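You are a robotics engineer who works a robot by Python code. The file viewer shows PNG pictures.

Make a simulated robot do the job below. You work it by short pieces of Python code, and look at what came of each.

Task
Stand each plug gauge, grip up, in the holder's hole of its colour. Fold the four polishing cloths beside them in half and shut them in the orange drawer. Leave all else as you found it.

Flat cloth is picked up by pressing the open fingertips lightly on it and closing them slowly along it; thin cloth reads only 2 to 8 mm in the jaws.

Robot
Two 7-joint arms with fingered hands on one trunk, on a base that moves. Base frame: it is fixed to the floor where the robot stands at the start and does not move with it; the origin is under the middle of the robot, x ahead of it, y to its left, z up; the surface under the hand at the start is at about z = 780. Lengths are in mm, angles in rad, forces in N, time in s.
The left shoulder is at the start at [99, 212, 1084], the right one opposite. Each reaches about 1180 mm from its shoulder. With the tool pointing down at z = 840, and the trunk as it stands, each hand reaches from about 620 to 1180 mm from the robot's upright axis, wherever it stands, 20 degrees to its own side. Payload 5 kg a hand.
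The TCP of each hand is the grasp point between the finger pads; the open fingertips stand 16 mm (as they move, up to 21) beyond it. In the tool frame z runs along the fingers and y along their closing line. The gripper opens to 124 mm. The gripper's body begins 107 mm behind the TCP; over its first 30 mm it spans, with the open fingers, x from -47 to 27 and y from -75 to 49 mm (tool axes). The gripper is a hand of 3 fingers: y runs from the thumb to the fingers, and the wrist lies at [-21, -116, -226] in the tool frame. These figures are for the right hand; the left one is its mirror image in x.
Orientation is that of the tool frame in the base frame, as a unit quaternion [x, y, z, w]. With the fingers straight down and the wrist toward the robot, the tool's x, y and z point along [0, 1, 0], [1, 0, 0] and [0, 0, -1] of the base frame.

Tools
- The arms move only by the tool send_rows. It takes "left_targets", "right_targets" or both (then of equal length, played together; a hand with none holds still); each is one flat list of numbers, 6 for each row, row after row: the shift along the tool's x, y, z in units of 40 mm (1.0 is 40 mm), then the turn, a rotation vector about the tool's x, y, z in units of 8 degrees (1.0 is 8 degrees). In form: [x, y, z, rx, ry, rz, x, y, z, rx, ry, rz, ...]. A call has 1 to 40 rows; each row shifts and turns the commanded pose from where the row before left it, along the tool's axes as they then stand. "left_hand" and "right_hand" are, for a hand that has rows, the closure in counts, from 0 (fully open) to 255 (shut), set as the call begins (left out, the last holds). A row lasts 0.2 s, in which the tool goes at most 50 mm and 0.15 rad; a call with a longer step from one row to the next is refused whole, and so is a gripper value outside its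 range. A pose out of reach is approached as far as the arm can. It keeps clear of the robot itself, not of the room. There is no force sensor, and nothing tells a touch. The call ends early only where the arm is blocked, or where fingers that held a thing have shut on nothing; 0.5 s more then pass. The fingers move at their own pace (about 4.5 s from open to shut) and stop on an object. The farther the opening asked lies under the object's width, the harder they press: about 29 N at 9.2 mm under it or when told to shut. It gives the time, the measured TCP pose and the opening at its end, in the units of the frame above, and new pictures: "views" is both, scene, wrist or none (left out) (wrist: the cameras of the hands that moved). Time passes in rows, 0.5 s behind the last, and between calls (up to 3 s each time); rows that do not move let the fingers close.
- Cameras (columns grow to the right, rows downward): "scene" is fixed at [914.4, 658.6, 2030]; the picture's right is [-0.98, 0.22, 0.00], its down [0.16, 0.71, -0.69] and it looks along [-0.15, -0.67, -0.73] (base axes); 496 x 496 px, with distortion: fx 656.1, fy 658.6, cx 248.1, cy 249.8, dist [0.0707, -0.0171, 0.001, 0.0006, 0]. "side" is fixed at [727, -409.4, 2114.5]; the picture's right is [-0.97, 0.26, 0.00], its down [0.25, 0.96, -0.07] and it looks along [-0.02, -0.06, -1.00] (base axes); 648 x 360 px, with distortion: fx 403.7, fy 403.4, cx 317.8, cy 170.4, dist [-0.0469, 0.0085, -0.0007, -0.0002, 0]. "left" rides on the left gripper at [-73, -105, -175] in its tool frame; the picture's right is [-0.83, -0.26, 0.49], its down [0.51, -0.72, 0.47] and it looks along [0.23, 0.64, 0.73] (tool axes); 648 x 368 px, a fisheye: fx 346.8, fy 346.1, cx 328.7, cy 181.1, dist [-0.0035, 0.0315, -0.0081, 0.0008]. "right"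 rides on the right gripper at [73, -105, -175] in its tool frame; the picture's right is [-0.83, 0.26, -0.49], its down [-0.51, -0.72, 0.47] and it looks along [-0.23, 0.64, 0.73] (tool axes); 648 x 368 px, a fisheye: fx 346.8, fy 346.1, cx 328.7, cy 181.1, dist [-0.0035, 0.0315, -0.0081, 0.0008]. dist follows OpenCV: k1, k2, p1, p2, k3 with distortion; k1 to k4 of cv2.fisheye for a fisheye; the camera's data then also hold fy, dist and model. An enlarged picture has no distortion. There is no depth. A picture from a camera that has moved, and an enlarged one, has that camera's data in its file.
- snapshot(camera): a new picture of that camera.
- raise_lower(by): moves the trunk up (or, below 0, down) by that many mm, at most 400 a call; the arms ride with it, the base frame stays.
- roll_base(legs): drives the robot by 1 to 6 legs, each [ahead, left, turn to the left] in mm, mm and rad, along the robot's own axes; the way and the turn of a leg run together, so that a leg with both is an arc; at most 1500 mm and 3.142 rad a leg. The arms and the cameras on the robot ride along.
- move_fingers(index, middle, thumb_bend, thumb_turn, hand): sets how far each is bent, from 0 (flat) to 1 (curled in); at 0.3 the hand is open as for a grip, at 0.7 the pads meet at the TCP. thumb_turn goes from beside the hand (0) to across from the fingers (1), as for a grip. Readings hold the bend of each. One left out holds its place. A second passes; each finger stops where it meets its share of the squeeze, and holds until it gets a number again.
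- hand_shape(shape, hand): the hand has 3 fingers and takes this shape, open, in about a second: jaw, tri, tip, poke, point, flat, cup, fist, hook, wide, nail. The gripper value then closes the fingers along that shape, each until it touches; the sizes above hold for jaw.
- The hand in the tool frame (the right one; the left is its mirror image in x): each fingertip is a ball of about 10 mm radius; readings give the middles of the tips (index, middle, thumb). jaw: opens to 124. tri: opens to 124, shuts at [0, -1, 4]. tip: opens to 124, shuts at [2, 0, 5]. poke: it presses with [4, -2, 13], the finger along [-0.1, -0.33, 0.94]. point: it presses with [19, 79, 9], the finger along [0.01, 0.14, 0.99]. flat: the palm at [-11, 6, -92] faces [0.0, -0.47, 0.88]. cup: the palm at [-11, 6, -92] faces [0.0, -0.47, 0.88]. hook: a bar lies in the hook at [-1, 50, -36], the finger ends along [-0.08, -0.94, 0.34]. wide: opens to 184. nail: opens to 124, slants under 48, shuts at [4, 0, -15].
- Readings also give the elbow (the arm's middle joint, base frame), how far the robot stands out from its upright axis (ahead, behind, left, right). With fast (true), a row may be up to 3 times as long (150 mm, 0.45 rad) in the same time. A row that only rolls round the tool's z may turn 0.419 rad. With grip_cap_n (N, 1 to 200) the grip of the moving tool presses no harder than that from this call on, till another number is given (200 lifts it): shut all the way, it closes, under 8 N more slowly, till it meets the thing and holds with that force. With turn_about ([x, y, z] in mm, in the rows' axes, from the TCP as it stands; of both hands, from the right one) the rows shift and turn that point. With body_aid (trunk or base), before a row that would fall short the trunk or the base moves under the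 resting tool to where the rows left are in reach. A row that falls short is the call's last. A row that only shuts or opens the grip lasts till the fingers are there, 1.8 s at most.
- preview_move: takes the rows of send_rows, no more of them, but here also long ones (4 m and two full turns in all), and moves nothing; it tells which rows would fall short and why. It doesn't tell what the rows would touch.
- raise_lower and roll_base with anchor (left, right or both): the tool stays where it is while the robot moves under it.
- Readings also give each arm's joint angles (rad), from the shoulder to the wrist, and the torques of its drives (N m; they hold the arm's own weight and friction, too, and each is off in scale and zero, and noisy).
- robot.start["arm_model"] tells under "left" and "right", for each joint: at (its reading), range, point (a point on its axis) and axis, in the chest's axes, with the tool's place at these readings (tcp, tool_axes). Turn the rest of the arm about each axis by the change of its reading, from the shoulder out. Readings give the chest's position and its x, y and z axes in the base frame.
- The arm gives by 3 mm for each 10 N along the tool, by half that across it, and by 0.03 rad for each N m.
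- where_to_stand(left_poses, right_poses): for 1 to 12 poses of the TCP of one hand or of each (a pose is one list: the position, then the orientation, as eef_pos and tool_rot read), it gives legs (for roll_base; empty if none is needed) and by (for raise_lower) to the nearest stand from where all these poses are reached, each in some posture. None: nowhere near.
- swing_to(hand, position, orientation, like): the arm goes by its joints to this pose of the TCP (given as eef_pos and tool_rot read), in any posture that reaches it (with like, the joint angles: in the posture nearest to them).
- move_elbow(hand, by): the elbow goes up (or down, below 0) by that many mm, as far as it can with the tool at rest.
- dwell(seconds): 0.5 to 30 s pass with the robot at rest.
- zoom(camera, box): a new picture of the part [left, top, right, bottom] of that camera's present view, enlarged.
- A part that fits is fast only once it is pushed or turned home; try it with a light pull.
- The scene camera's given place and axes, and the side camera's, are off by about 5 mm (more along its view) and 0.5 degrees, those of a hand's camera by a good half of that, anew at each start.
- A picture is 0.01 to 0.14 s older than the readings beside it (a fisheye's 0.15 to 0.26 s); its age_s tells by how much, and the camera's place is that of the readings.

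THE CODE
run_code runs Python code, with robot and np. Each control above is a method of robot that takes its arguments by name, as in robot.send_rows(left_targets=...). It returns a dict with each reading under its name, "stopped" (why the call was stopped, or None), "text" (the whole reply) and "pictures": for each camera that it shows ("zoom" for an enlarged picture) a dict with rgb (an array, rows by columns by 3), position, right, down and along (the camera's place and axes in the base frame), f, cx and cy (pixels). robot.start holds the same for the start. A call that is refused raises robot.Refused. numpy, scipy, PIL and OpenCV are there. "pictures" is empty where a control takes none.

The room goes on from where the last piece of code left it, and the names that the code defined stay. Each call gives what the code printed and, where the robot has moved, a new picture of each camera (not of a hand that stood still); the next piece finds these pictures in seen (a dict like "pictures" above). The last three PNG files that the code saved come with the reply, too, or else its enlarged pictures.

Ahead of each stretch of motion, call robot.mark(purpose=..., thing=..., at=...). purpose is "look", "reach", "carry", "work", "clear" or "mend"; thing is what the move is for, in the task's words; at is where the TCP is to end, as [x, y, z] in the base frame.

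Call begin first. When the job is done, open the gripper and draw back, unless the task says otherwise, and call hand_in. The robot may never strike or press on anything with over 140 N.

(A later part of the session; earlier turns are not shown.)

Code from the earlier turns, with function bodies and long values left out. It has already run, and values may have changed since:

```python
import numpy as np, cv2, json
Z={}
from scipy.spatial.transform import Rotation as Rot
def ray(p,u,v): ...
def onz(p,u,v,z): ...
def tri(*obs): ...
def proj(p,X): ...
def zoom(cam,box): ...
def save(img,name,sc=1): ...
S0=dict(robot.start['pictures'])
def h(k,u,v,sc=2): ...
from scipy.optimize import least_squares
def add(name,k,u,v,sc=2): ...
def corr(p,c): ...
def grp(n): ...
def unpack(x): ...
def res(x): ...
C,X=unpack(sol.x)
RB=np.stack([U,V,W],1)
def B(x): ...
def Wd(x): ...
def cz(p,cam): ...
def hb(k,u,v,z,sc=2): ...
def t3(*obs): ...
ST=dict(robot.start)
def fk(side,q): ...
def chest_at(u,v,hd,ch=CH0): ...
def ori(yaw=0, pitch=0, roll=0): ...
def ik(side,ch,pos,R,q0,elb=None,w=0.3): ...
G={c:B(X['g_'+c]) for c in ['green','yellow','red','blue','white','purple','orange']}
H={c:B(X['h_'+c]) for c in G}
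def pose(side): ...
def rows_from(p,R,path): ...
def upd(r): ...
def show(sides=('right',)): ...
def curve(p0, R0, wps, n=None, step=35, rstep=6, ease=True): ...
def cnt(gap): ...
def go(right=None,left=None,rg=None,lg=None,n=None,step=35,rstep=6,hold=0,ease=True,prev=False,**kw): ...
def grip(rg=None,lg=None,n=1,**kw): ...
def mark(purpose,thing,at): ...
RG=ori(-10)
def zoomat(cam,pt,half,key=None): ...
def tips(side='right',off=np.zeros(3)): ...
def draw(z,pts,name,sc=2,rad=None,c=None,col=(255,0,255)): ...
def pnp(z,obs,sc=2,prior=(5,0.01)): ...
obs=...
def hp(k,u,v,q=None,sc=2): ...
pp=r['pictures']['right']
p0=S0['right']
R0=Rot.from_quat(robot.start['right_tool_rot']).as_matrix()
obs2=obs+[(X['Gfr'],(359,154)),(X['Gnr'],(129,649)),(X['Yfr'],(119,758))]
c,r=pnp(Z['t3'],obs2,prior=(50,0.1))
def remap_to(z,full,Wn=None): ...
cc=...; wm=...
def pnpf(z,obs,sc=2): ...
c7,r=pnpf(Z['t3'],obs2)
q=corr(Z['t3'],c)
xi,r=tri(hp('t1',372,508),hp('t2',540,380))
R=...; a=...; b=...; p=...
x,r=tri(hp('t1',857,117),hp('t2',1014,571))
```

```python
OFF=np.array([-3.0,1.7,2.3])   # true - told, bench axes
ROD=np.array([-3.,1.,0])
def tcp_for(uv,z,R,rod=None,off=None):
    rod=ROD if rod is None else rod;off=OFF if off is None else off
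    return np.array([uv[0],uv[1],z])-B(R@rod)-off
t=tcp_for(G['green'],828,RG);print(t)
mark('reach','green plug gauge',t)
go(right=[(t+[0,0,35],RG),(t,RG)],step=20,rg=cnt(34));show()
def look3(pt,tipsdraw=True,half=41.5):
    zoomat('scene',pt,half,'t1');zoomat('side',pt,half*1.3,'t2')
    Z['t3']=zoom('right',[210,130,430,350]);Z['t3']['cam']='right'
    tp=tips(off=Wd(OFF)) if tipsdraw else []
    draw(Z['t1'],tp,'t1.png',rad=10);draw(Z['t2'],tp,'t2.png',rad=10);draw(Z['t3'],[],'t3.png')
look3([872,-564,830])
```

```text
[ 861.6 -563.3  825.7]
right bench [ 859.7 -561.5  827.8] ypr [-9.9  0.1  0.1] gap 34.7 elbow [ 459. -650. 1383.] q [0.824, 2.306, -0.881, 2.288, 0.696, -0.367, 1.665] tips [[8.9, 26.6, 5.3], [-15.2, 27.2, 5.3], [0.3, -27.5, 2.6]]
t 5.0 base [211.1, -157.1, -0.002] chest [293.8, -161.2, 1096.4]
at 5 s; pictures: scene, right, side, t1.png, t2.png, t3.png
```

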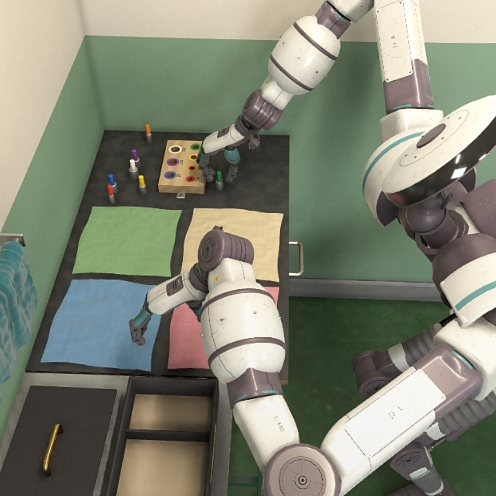

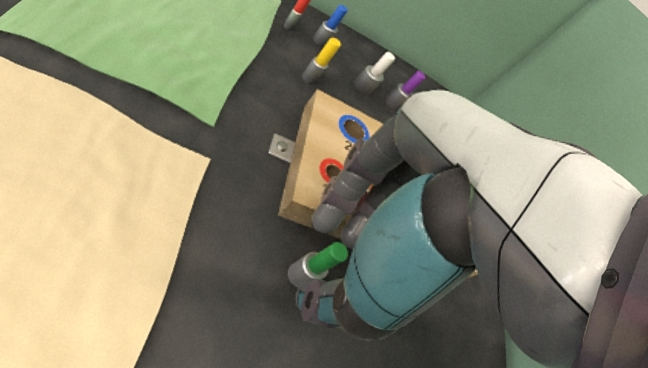

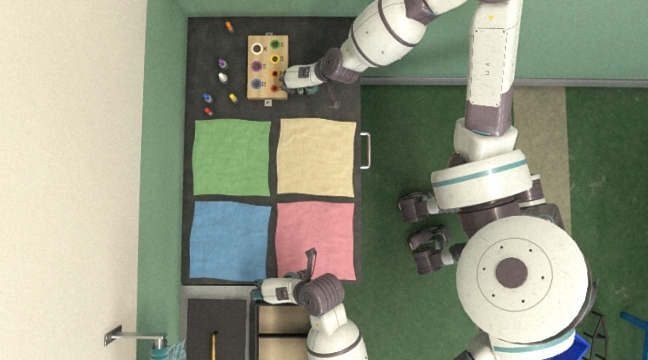

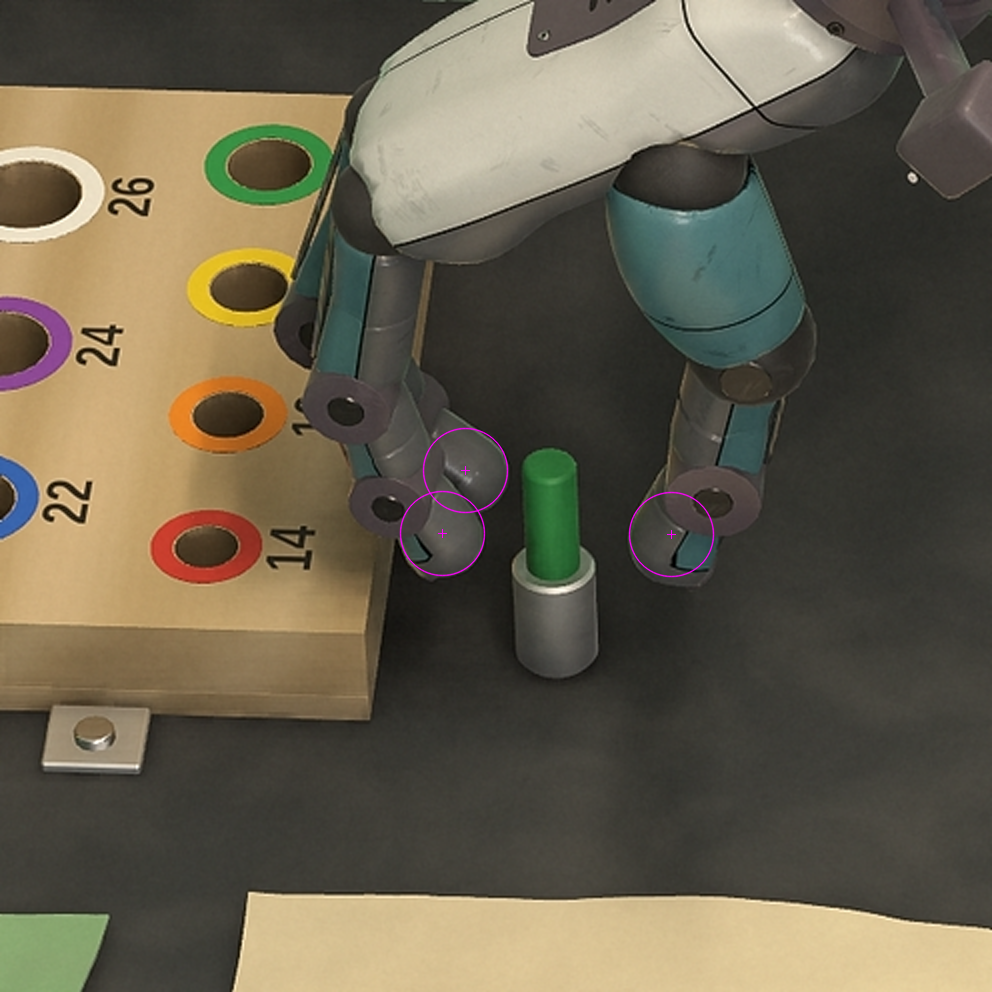

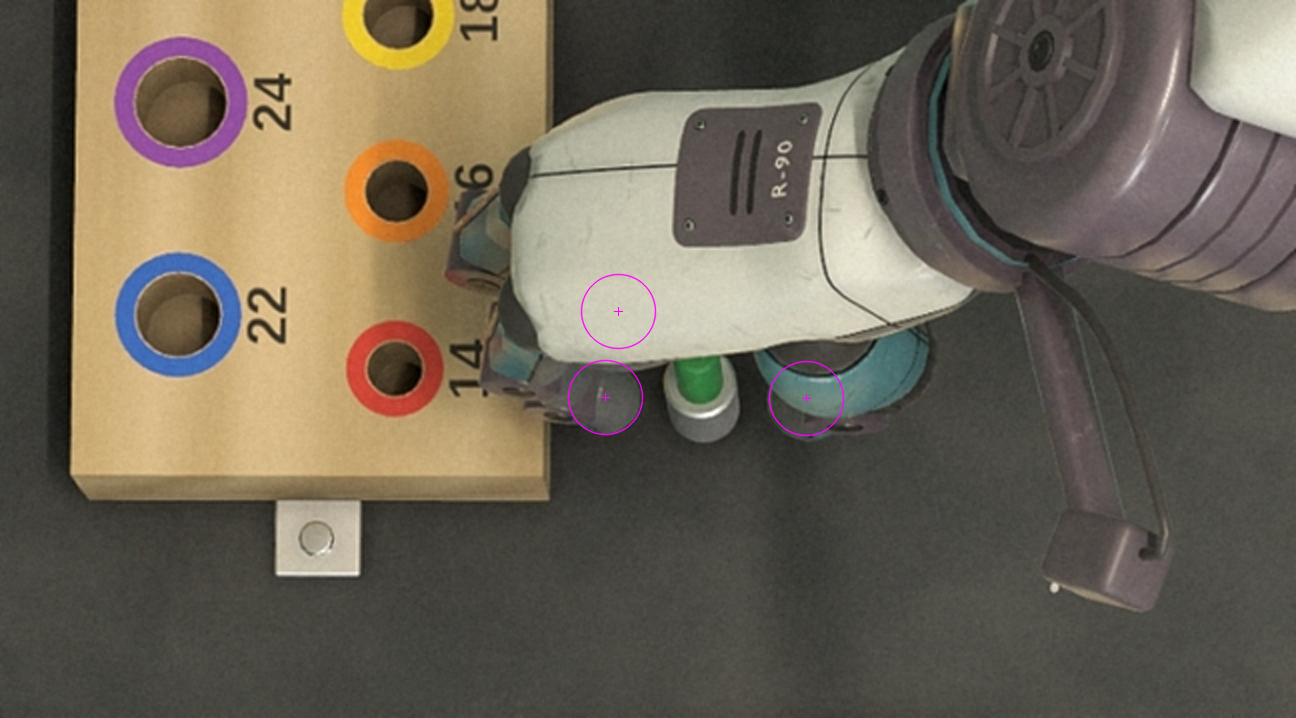

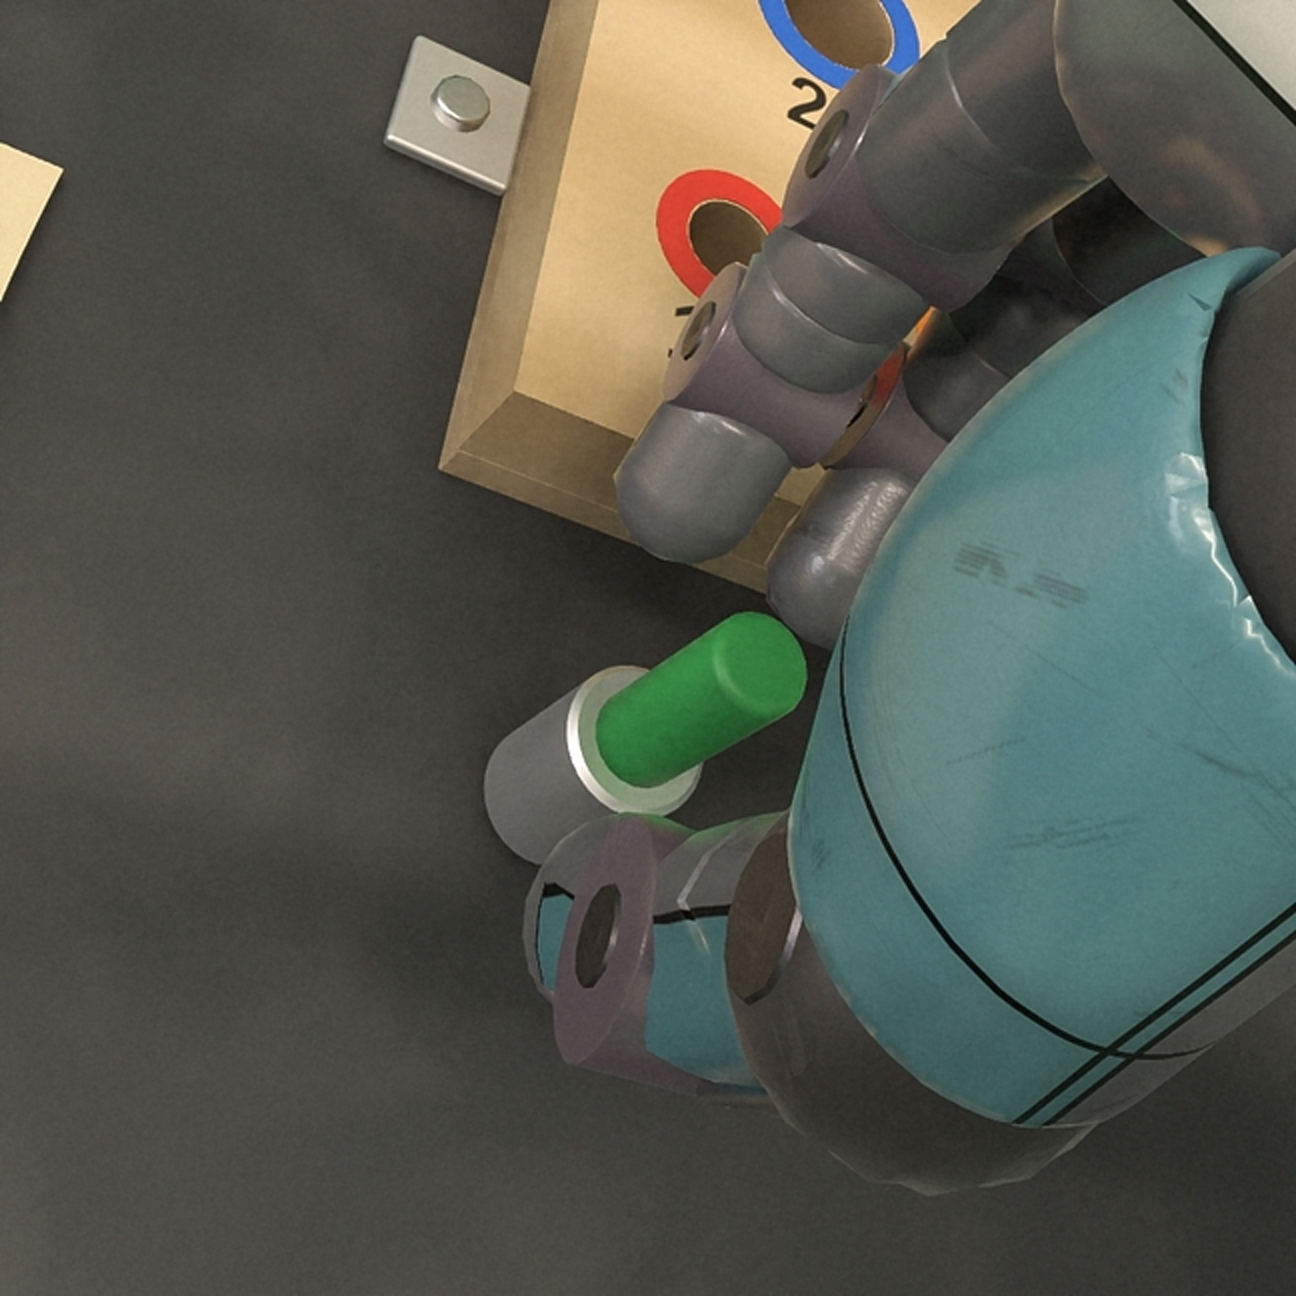

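```python
p=B(pose('right')[0])
go(right=[(p+[1,-1.2,-1],RG)],n=1,hold=3,rg=255,grip_cap_n=10);show();print(ST['right_bend'])
look3([872,-564,830],tipsdraw=False)
```

```text
right bench [ 860.2 -563.5  827.3] ypr [-10.    0.1   0.1] gap 0.0 elbow [ 459. -650. 1383.] q [0.826, 2.304, -0.885, 2.285, 0.695, -0.365, 1.665] tips [[9.7, 9.9, 5.6], [-14.9, 12.3, 4.6], [0.6, -13.0, 5.0]]
t 6.2 base [211.1, -157.1, -0.002] chest [293.9, -161.0, 1096.4]
[0.68, 0.68, 0.71, 1.0]
at 6 s; pictures: scene, right, side, t1.png, t2.png, t3.png
```

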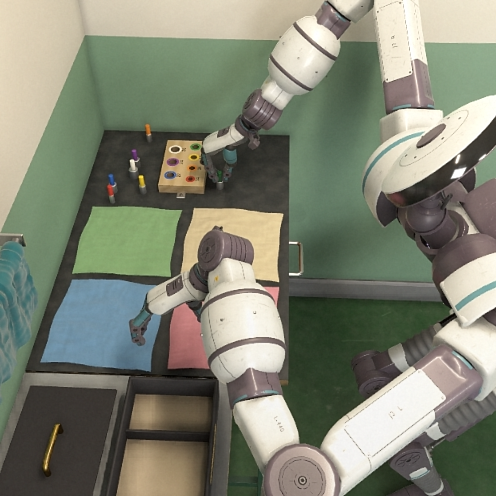

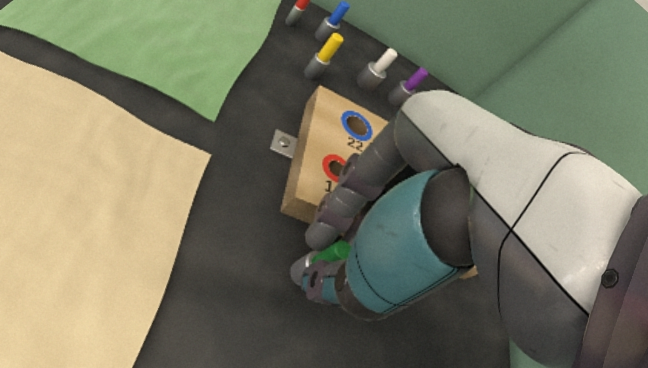

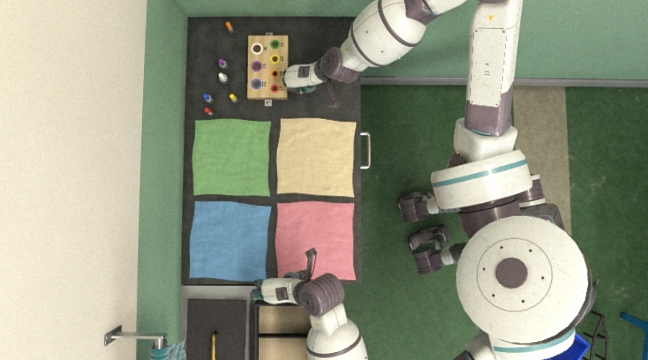

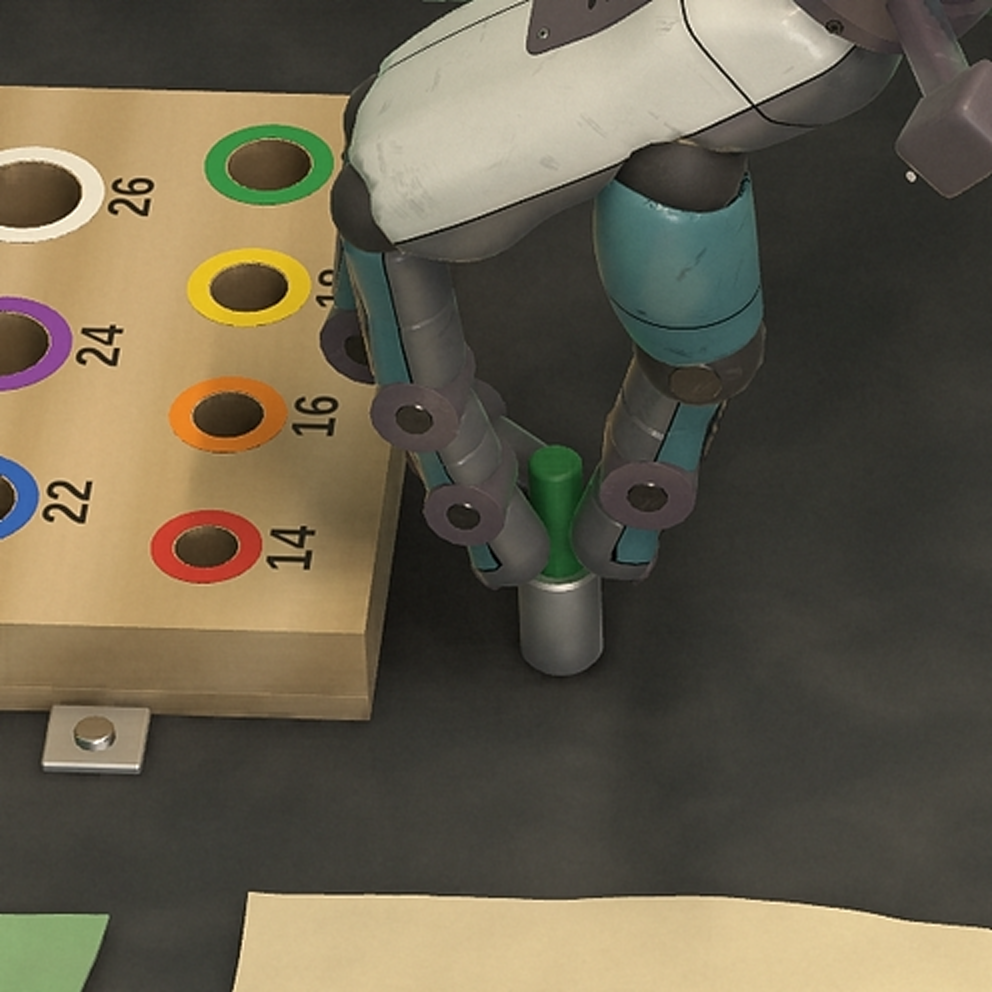

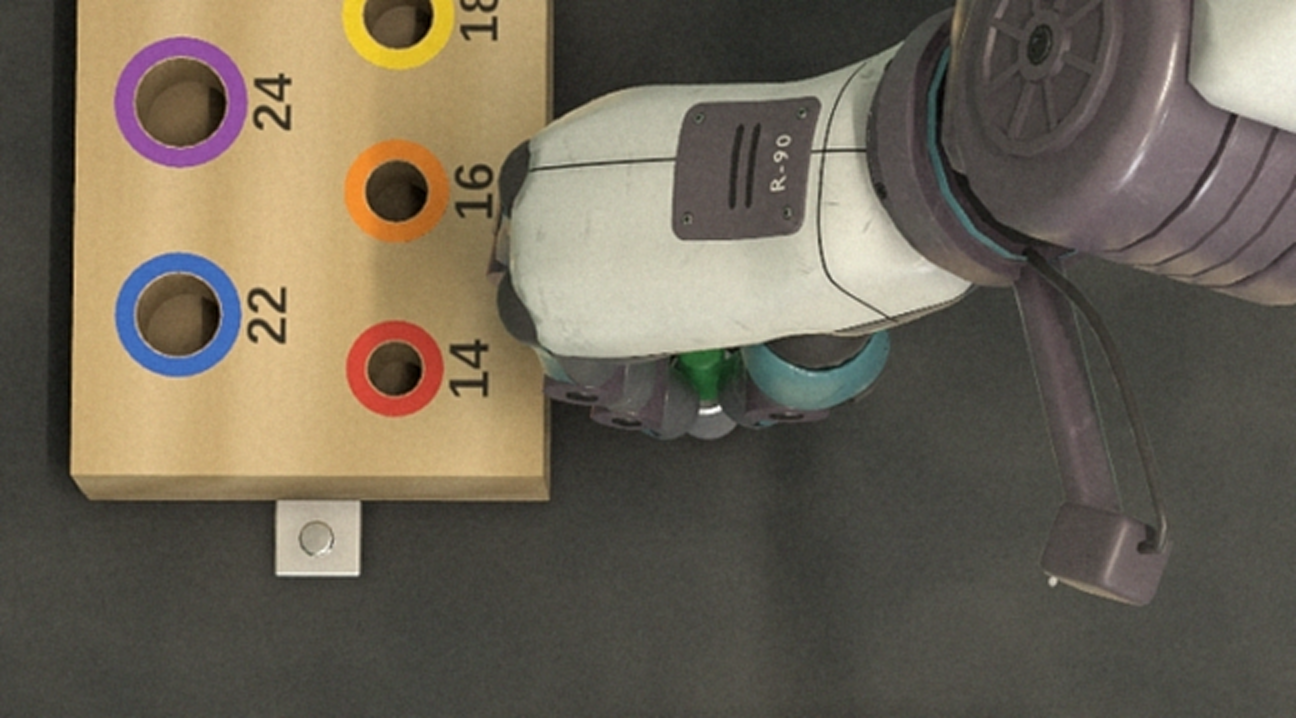

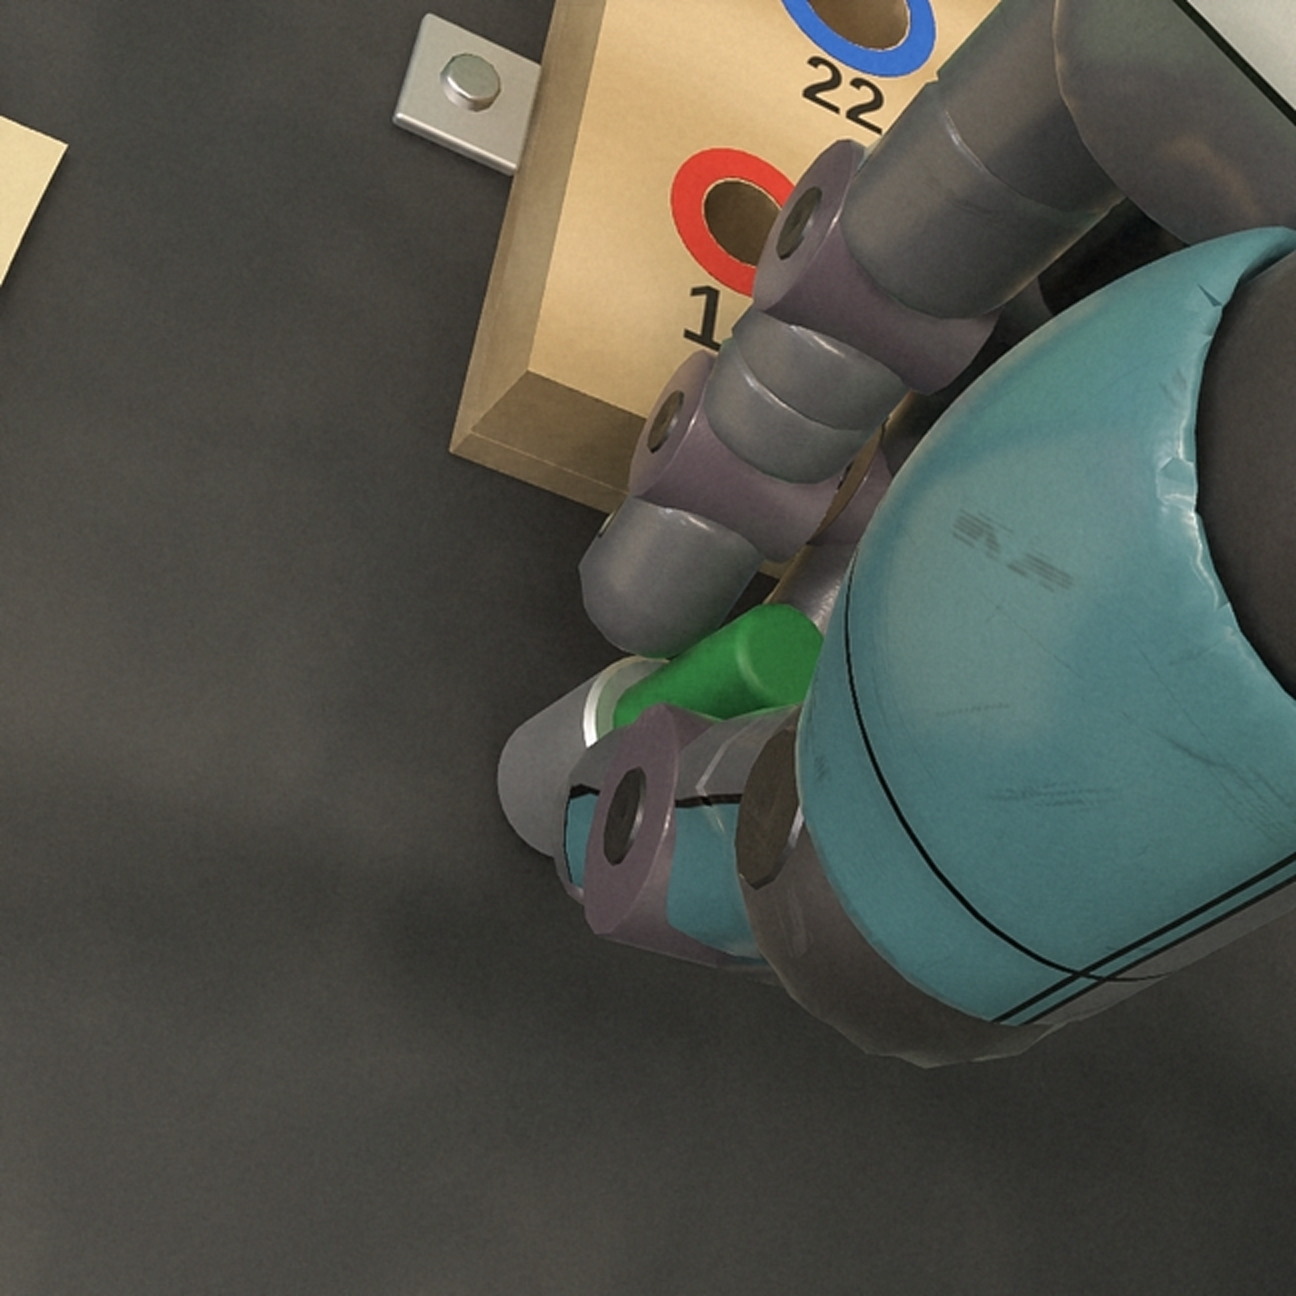

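```python
DIA=dict(red=14,orange=16,yellow=18,green=20,blue=22,purple=24,white=26)
p=B(pose('right')[0]);g=np.array([857.7,-565.4,780])
REL=g-p   # gauge bottom from told TCP (bench axes)
t=np.array([H['green'][0],H['green'][1],813])-REL
mark('carry','green plug gauge',t-[0,0,25])
go(right=[(p+[0,0,22],RG),(p+[8,-14,50],RG),(t+[-8,14,16],RG),(t,RG)],step=22);show();print(t)
def circ(c,r,ax=np.array([0,0,1.]),n=72):
    ax=ax/np.linalg.norm(ax);e1=np.cross(ax,[1,0,0]);e1/=np.linalg.norm(e1);e2=np.cross(ax,e1)
    a=np.linspace(0,2*np.pi,n);return np.array(c)+r*(np.cos(a)[:,None]*e1+np.sin(a)[:,None]*e2)
def crop(z,pt,half,sc,curves=(),q=None):
    q=cz(z,z['cam']) if q is None else q
    u,v=proj(q,Wd(pt))[0];u0=int(u-half);v0=int(v-half)
    M=np.array([[sc,0,-u0*sc],[0,sc,-v0*sc]],float)
    img=cv2.warpAffine(z['rgb'].astype(np.uint8),M,(2*half*sc,2*half*sc),flags=cv2.INTER_CUBIC)
    for cv,col in curves:
        for x in (proj(q,np.array([Wd(y) for y in cv]))-[u0,v0])*sc: cv2.circle(img,(int(round(x[0])),int(round(x[1]))),1,col,-1)
    return img
def gcurves(b,col,tilt=(0,0)):
    ax=np.array([tilt[0],tilt[1],1.]);ax/=np.linalg.norm(ax);r=DIA[col]/2*0.997;b=np.array(b,float)
    return [(circ(b+ax*0.7,r-0.2,ax,40),(255,0,255)),(circ(b+ax*26.3,r-0.2,ax,40),(0,255,255)),(circ(b+ax*58.3,5.8,ax,24),(255,0,0))]
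def lookg(b,col,tilt=(0,0),new=True,name='g.png'):
    b=np.array(b,float)
    if new: zoomat('scene',b+[0,0,20],41.5,'t1');zoomat('side',b+[0,0,20],54,'t2')
    cs=gcurves(b,col,tilt)
    a=crop(Z['t1'],b+[0,0,24],80,5,cs);c=crop(Z['t2'],b+[0,0,15],50,8,cs)
    save(np.hstack([a,c]),name)
lookg(B(pose('right')[0])+REL,'green')
Z['t3']=zoom('right',[210,130,430,350]);Z['t3']['cam']='right';save(Z['t3'],'t3.png',2)
print(B(pose('right')[0])+REL,H['green'])
```

```text
right bench [ 945.2 -716.2  860.5] ypr [-9.9 -0.3 -0. ] gap 0.0 elbow [ 560. -587. 1415.] q [0.466, 2.414, -0.881, 1.845, 0.867, 0.131, 1.607] tips [[8.9, 5.5, 4.4], [-16.9, 11.5, 5.0], [0.6, -9.0, 4.1]]
t 9.3 base [211.2, -157.2, -0.002] chest [293.9, -161.0, 1096.4]
[ 945.5 -715.8  860.3]
[ 942.6 -718.1  813.2] [ 942.9 -717.7  808. ]
at 9 s; pictures: scene, right, side, g.png, t3.png
```

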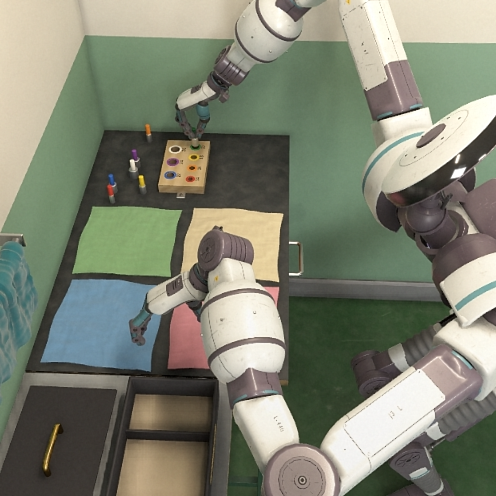

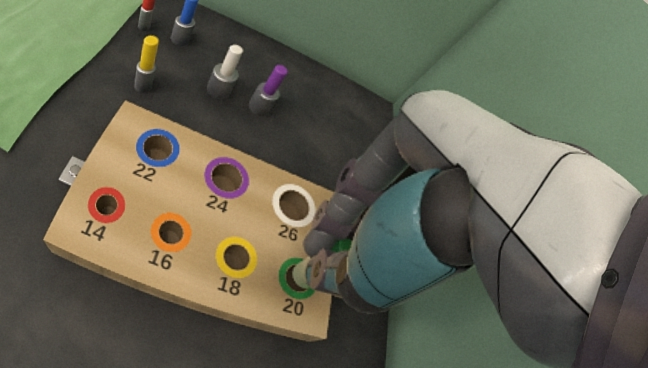

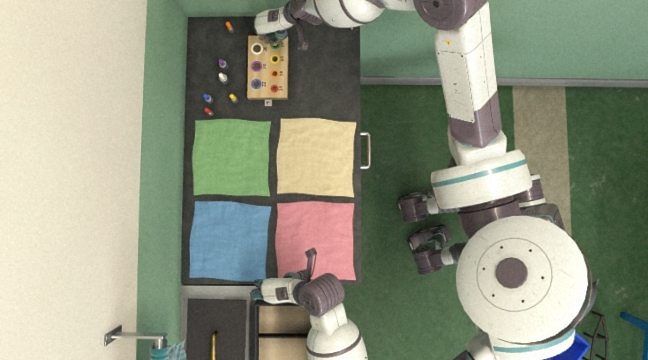

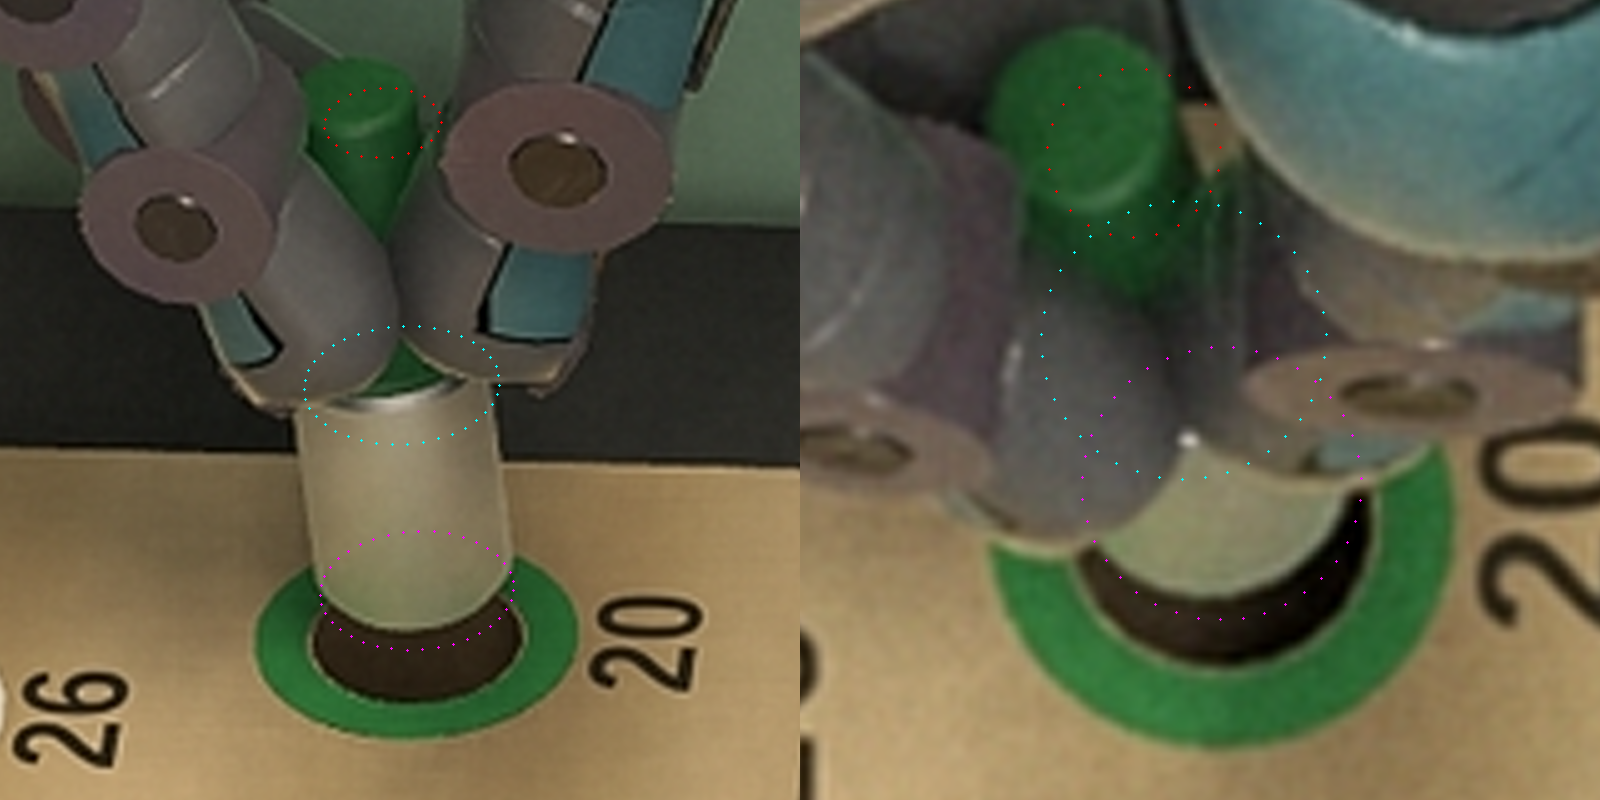

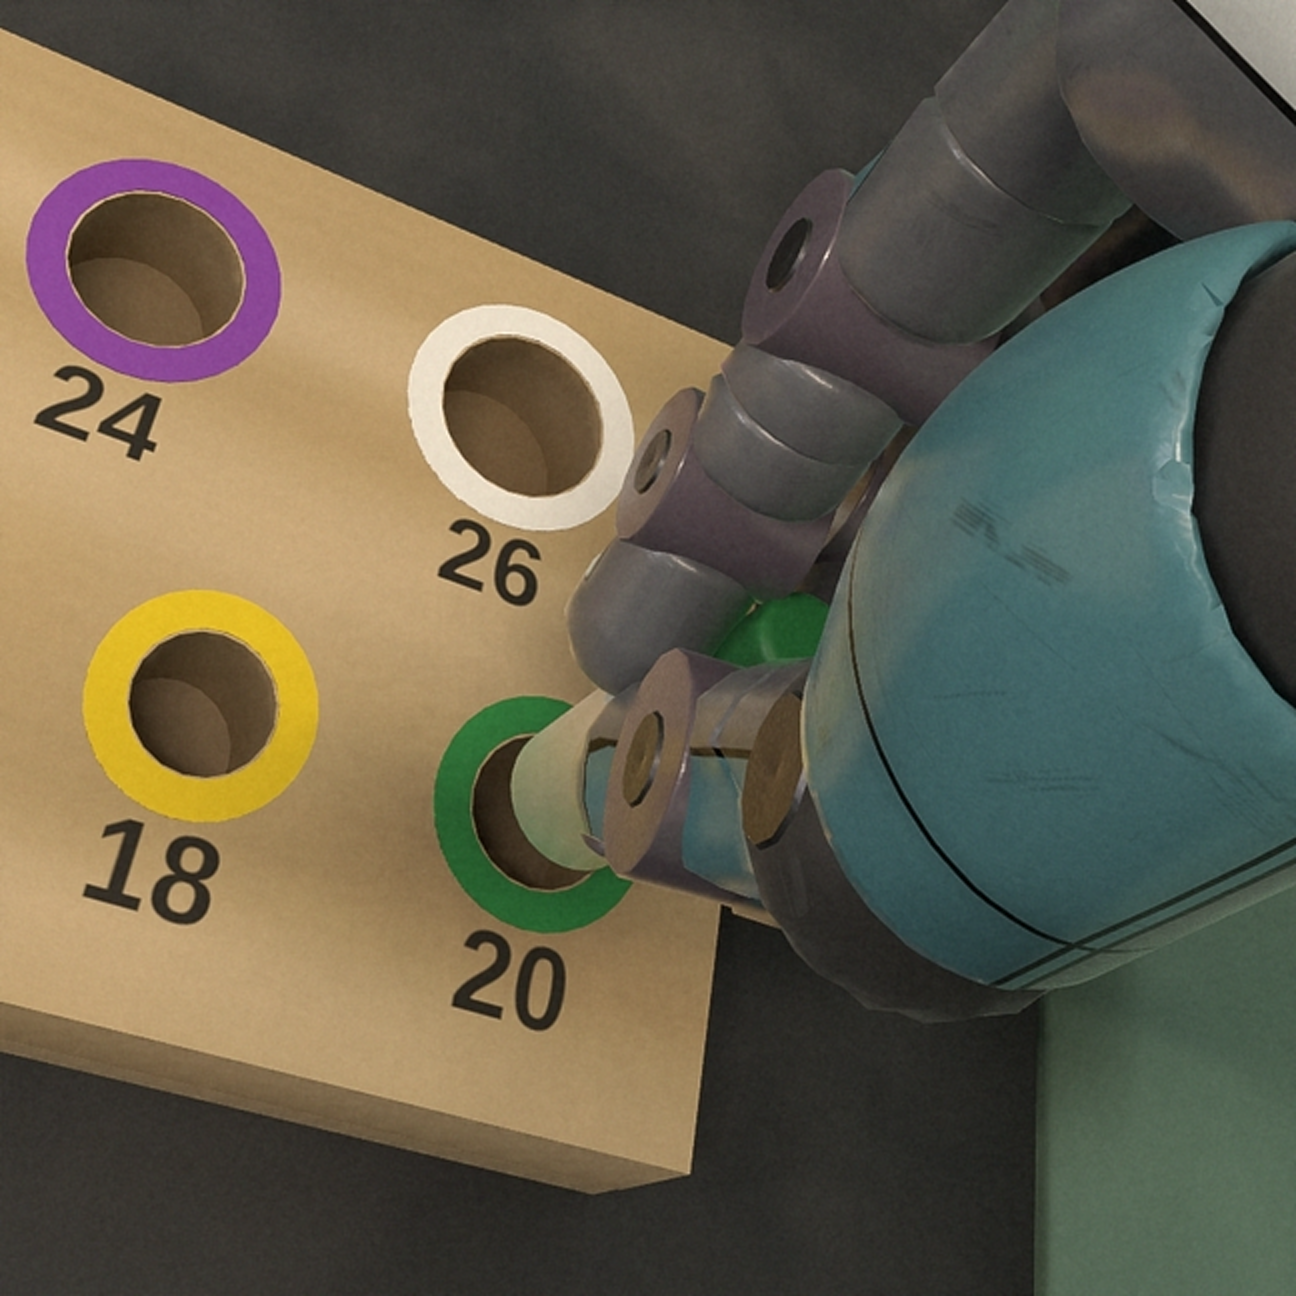

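```python
def dsolve(b,ds,dd):
    # pixel offsets (observed - drawn) in the scene crop (x5) and side crop (x8) -> 3D point
    a=proj(cz(Z['t1'],'scene'),Wd(b))[0]+np.array(ds)/5;c=proj(cz(Z['t2'],'side'),Wd(b))[0]+np.array(dd)/8
    x,r=tri((cz(Z['t1'],'scene'),*a),(cz(Z['t2'],'side'),*c));return B(x),r
b0=B(pose('right')[0])+REL
top,r=dsolve(b0+[0,0,58.3],(-22,-30),(-52,-38));print(top,r)
bot,r=dsolve(b0+[0,0,0.7],(-3,-20),(-8,-22));print(bot,r)
tl=(top-bot)[:2]/(top-bot)[2];print(np.degrees(tl),np.linalg.norm(top-bot))
lookg(bot-[0,0,0.7],'green',tl,new=False)
```

```text
[ 945.3 -719.9  873.7] [0.45957904327607163, 0.4595790432758822]
[ 942.9 -719.   815.6] [0.0018505965581569316, 0.0018505965581069766]
[ 2.4 -0.8] 58.140731229425
at 9 s; pictures: g.png
```

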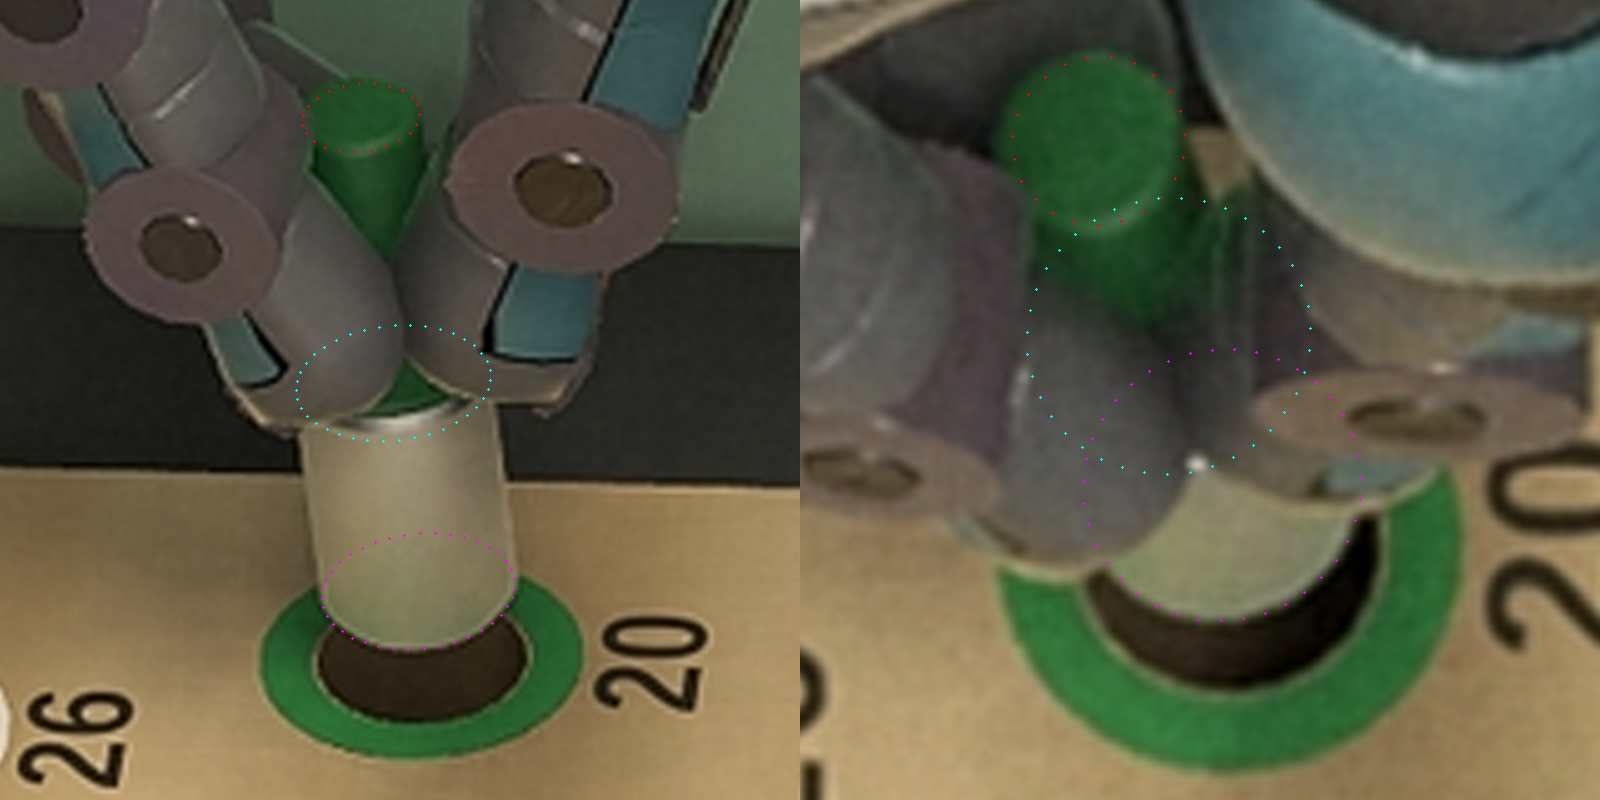

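```python
BOT,TL=bot-[0,0,0.7],tl
lookg([G['yellow'][0],G['yellow'][1],780],'yellow',name='g.png')
z=zoomat('side',H['purple'],54)
cs=[]
for c_ in ['purple','blue']:
    cs+=[(circ(H[c_],DIA[c_]/2+0.5,n=40),(255,255,0)),(circ(H[c_]-[0,0,20],DIA[c_]/2+0.5,n=40),(0,255,255))]
save(crop(z,(H['purple']+H['blue'])/2,90,6,cs),'g2.png')
```

```text
at 9 s; pictures: g.png, g2.png
```

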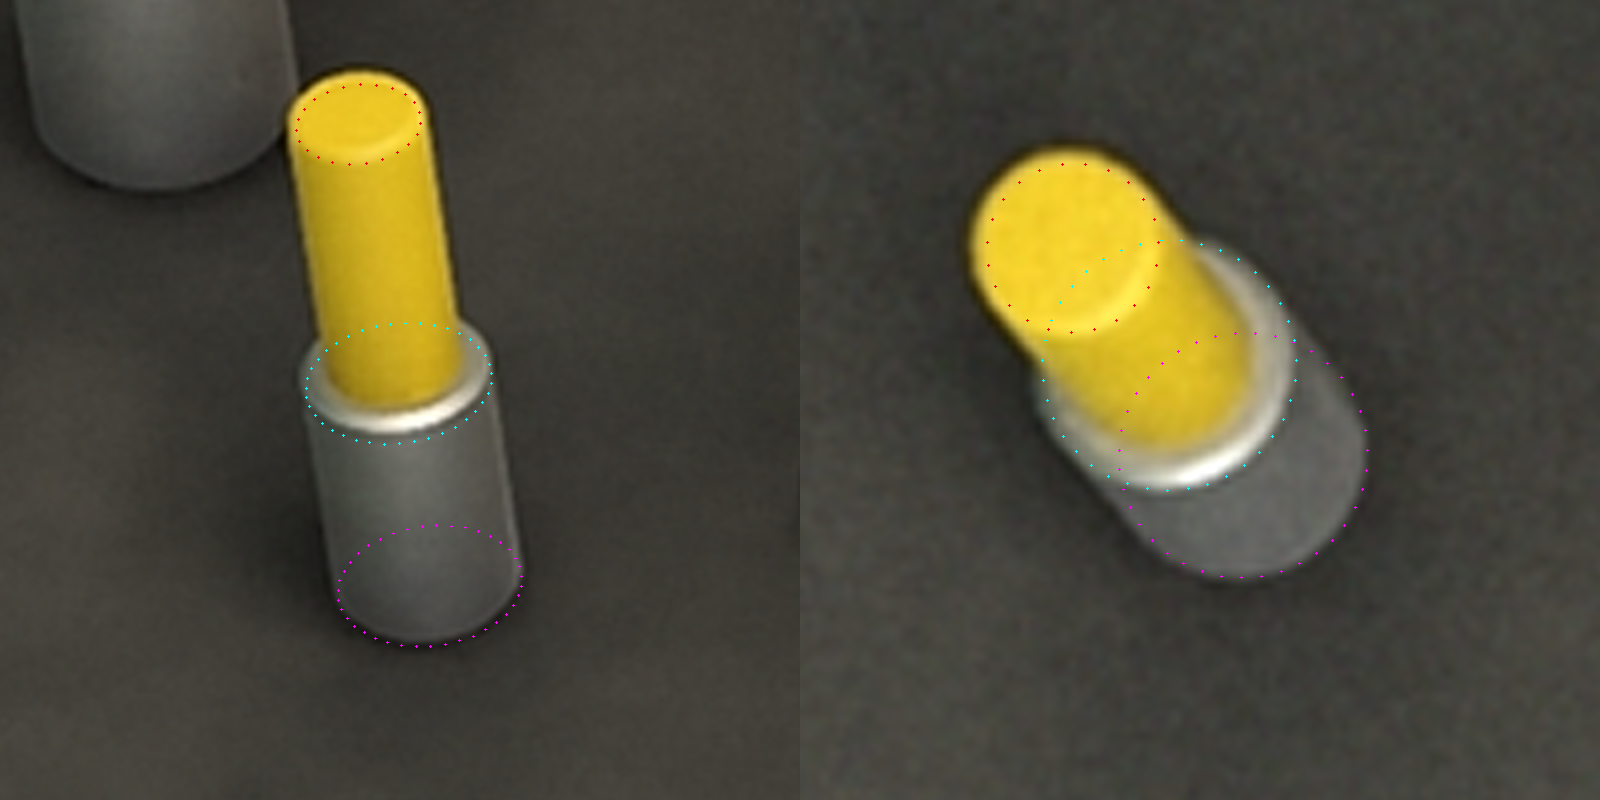

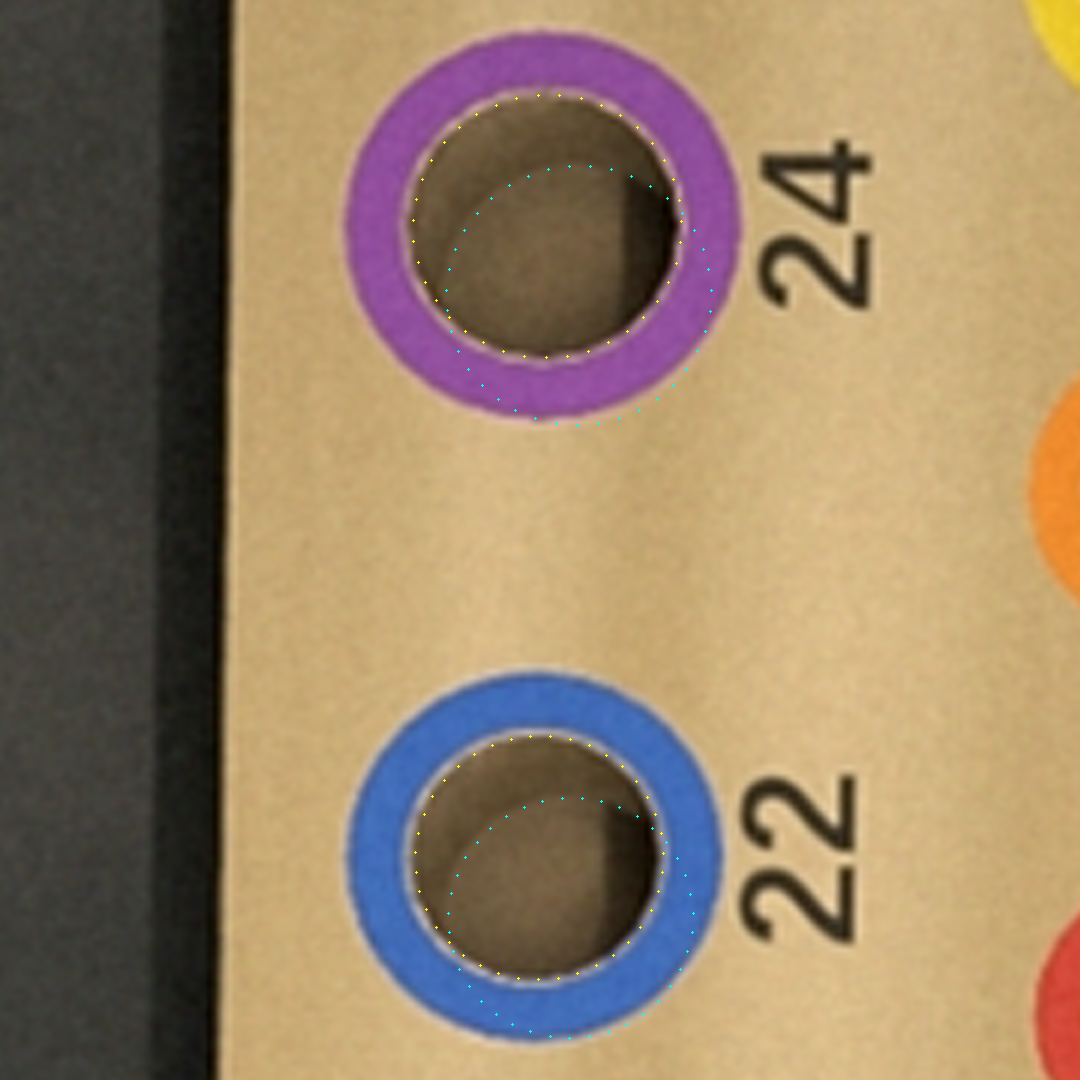

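```python
def gcurves(b,col,tilt=(0,0)):
    ax=np.array([tilt[0],tilt[1],1.]);ax/=np.linalg.norm(ax);r=DIA[col]/2*0.997;b=np.array(b,float)
    return [(circ(b+ax*1.3,r-0.1,ax,40),(255,0,255)),(circ(b+ax*27.3,r-0.1,ax,40),(0,255,255)),(circ(b+ax*59.0,6.3,ax,24),(255,0,0))]
def insert(col,bot,tl,zend=789.0,zmid=810.5):
    p,R=pose('right');p=B(p);ax=np.array([tl[0],tl[1],1.]);ax/=np.linalg.norm(ax)
    Rc=Rot.from_rotvec(np.cross(ax,[0,0,1.])).as_matrix()
    R2=RB@Rc@RB.T@R;rel=Rc@(p-bot)
    a=np.array([H[col][0],H[col][1],0])+rel
    zs=[max(zmid+1,bot[2]-2),zmid,808,805.5,802,798,794,791,zend]
    path=[(Wd(a+[0,0,z]),R2) for z in zs]
    mark('carry',col+' plug gauge',a+[0,0,zend])
    upd(robot.send_rows(right_targets=rows_from(*pose('right'),path)));show();print('target',a+[0,0,zend])
insert('green',np.array([942.9,-718.8,814.3]),np.radians([2.0,-0.5]))
lookg([H['green'][0],H['green'][1],788],'green')
```

```text
right bench [ 943.8 -714.4  835.3] ypr [-9.9 -0.4  2.1] gap 0.0 elbow [ 529. -631. 1383.] q [0.581, 2.304, -0.885, 1.868, 0.836, 0.007, 1.536] tips [[8.9, 5.5, 4.4], [-16.9, 11.5, 5.0], [0.6, -9.0, 4.1]]
t 11.5 base [211.1, -157.1, -0.002] chest [293.9, -161.0, 1096.4]
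target [ 943.6 -714.7  835.2]
at 11 s; pictures: scene, right, side, g.png
```

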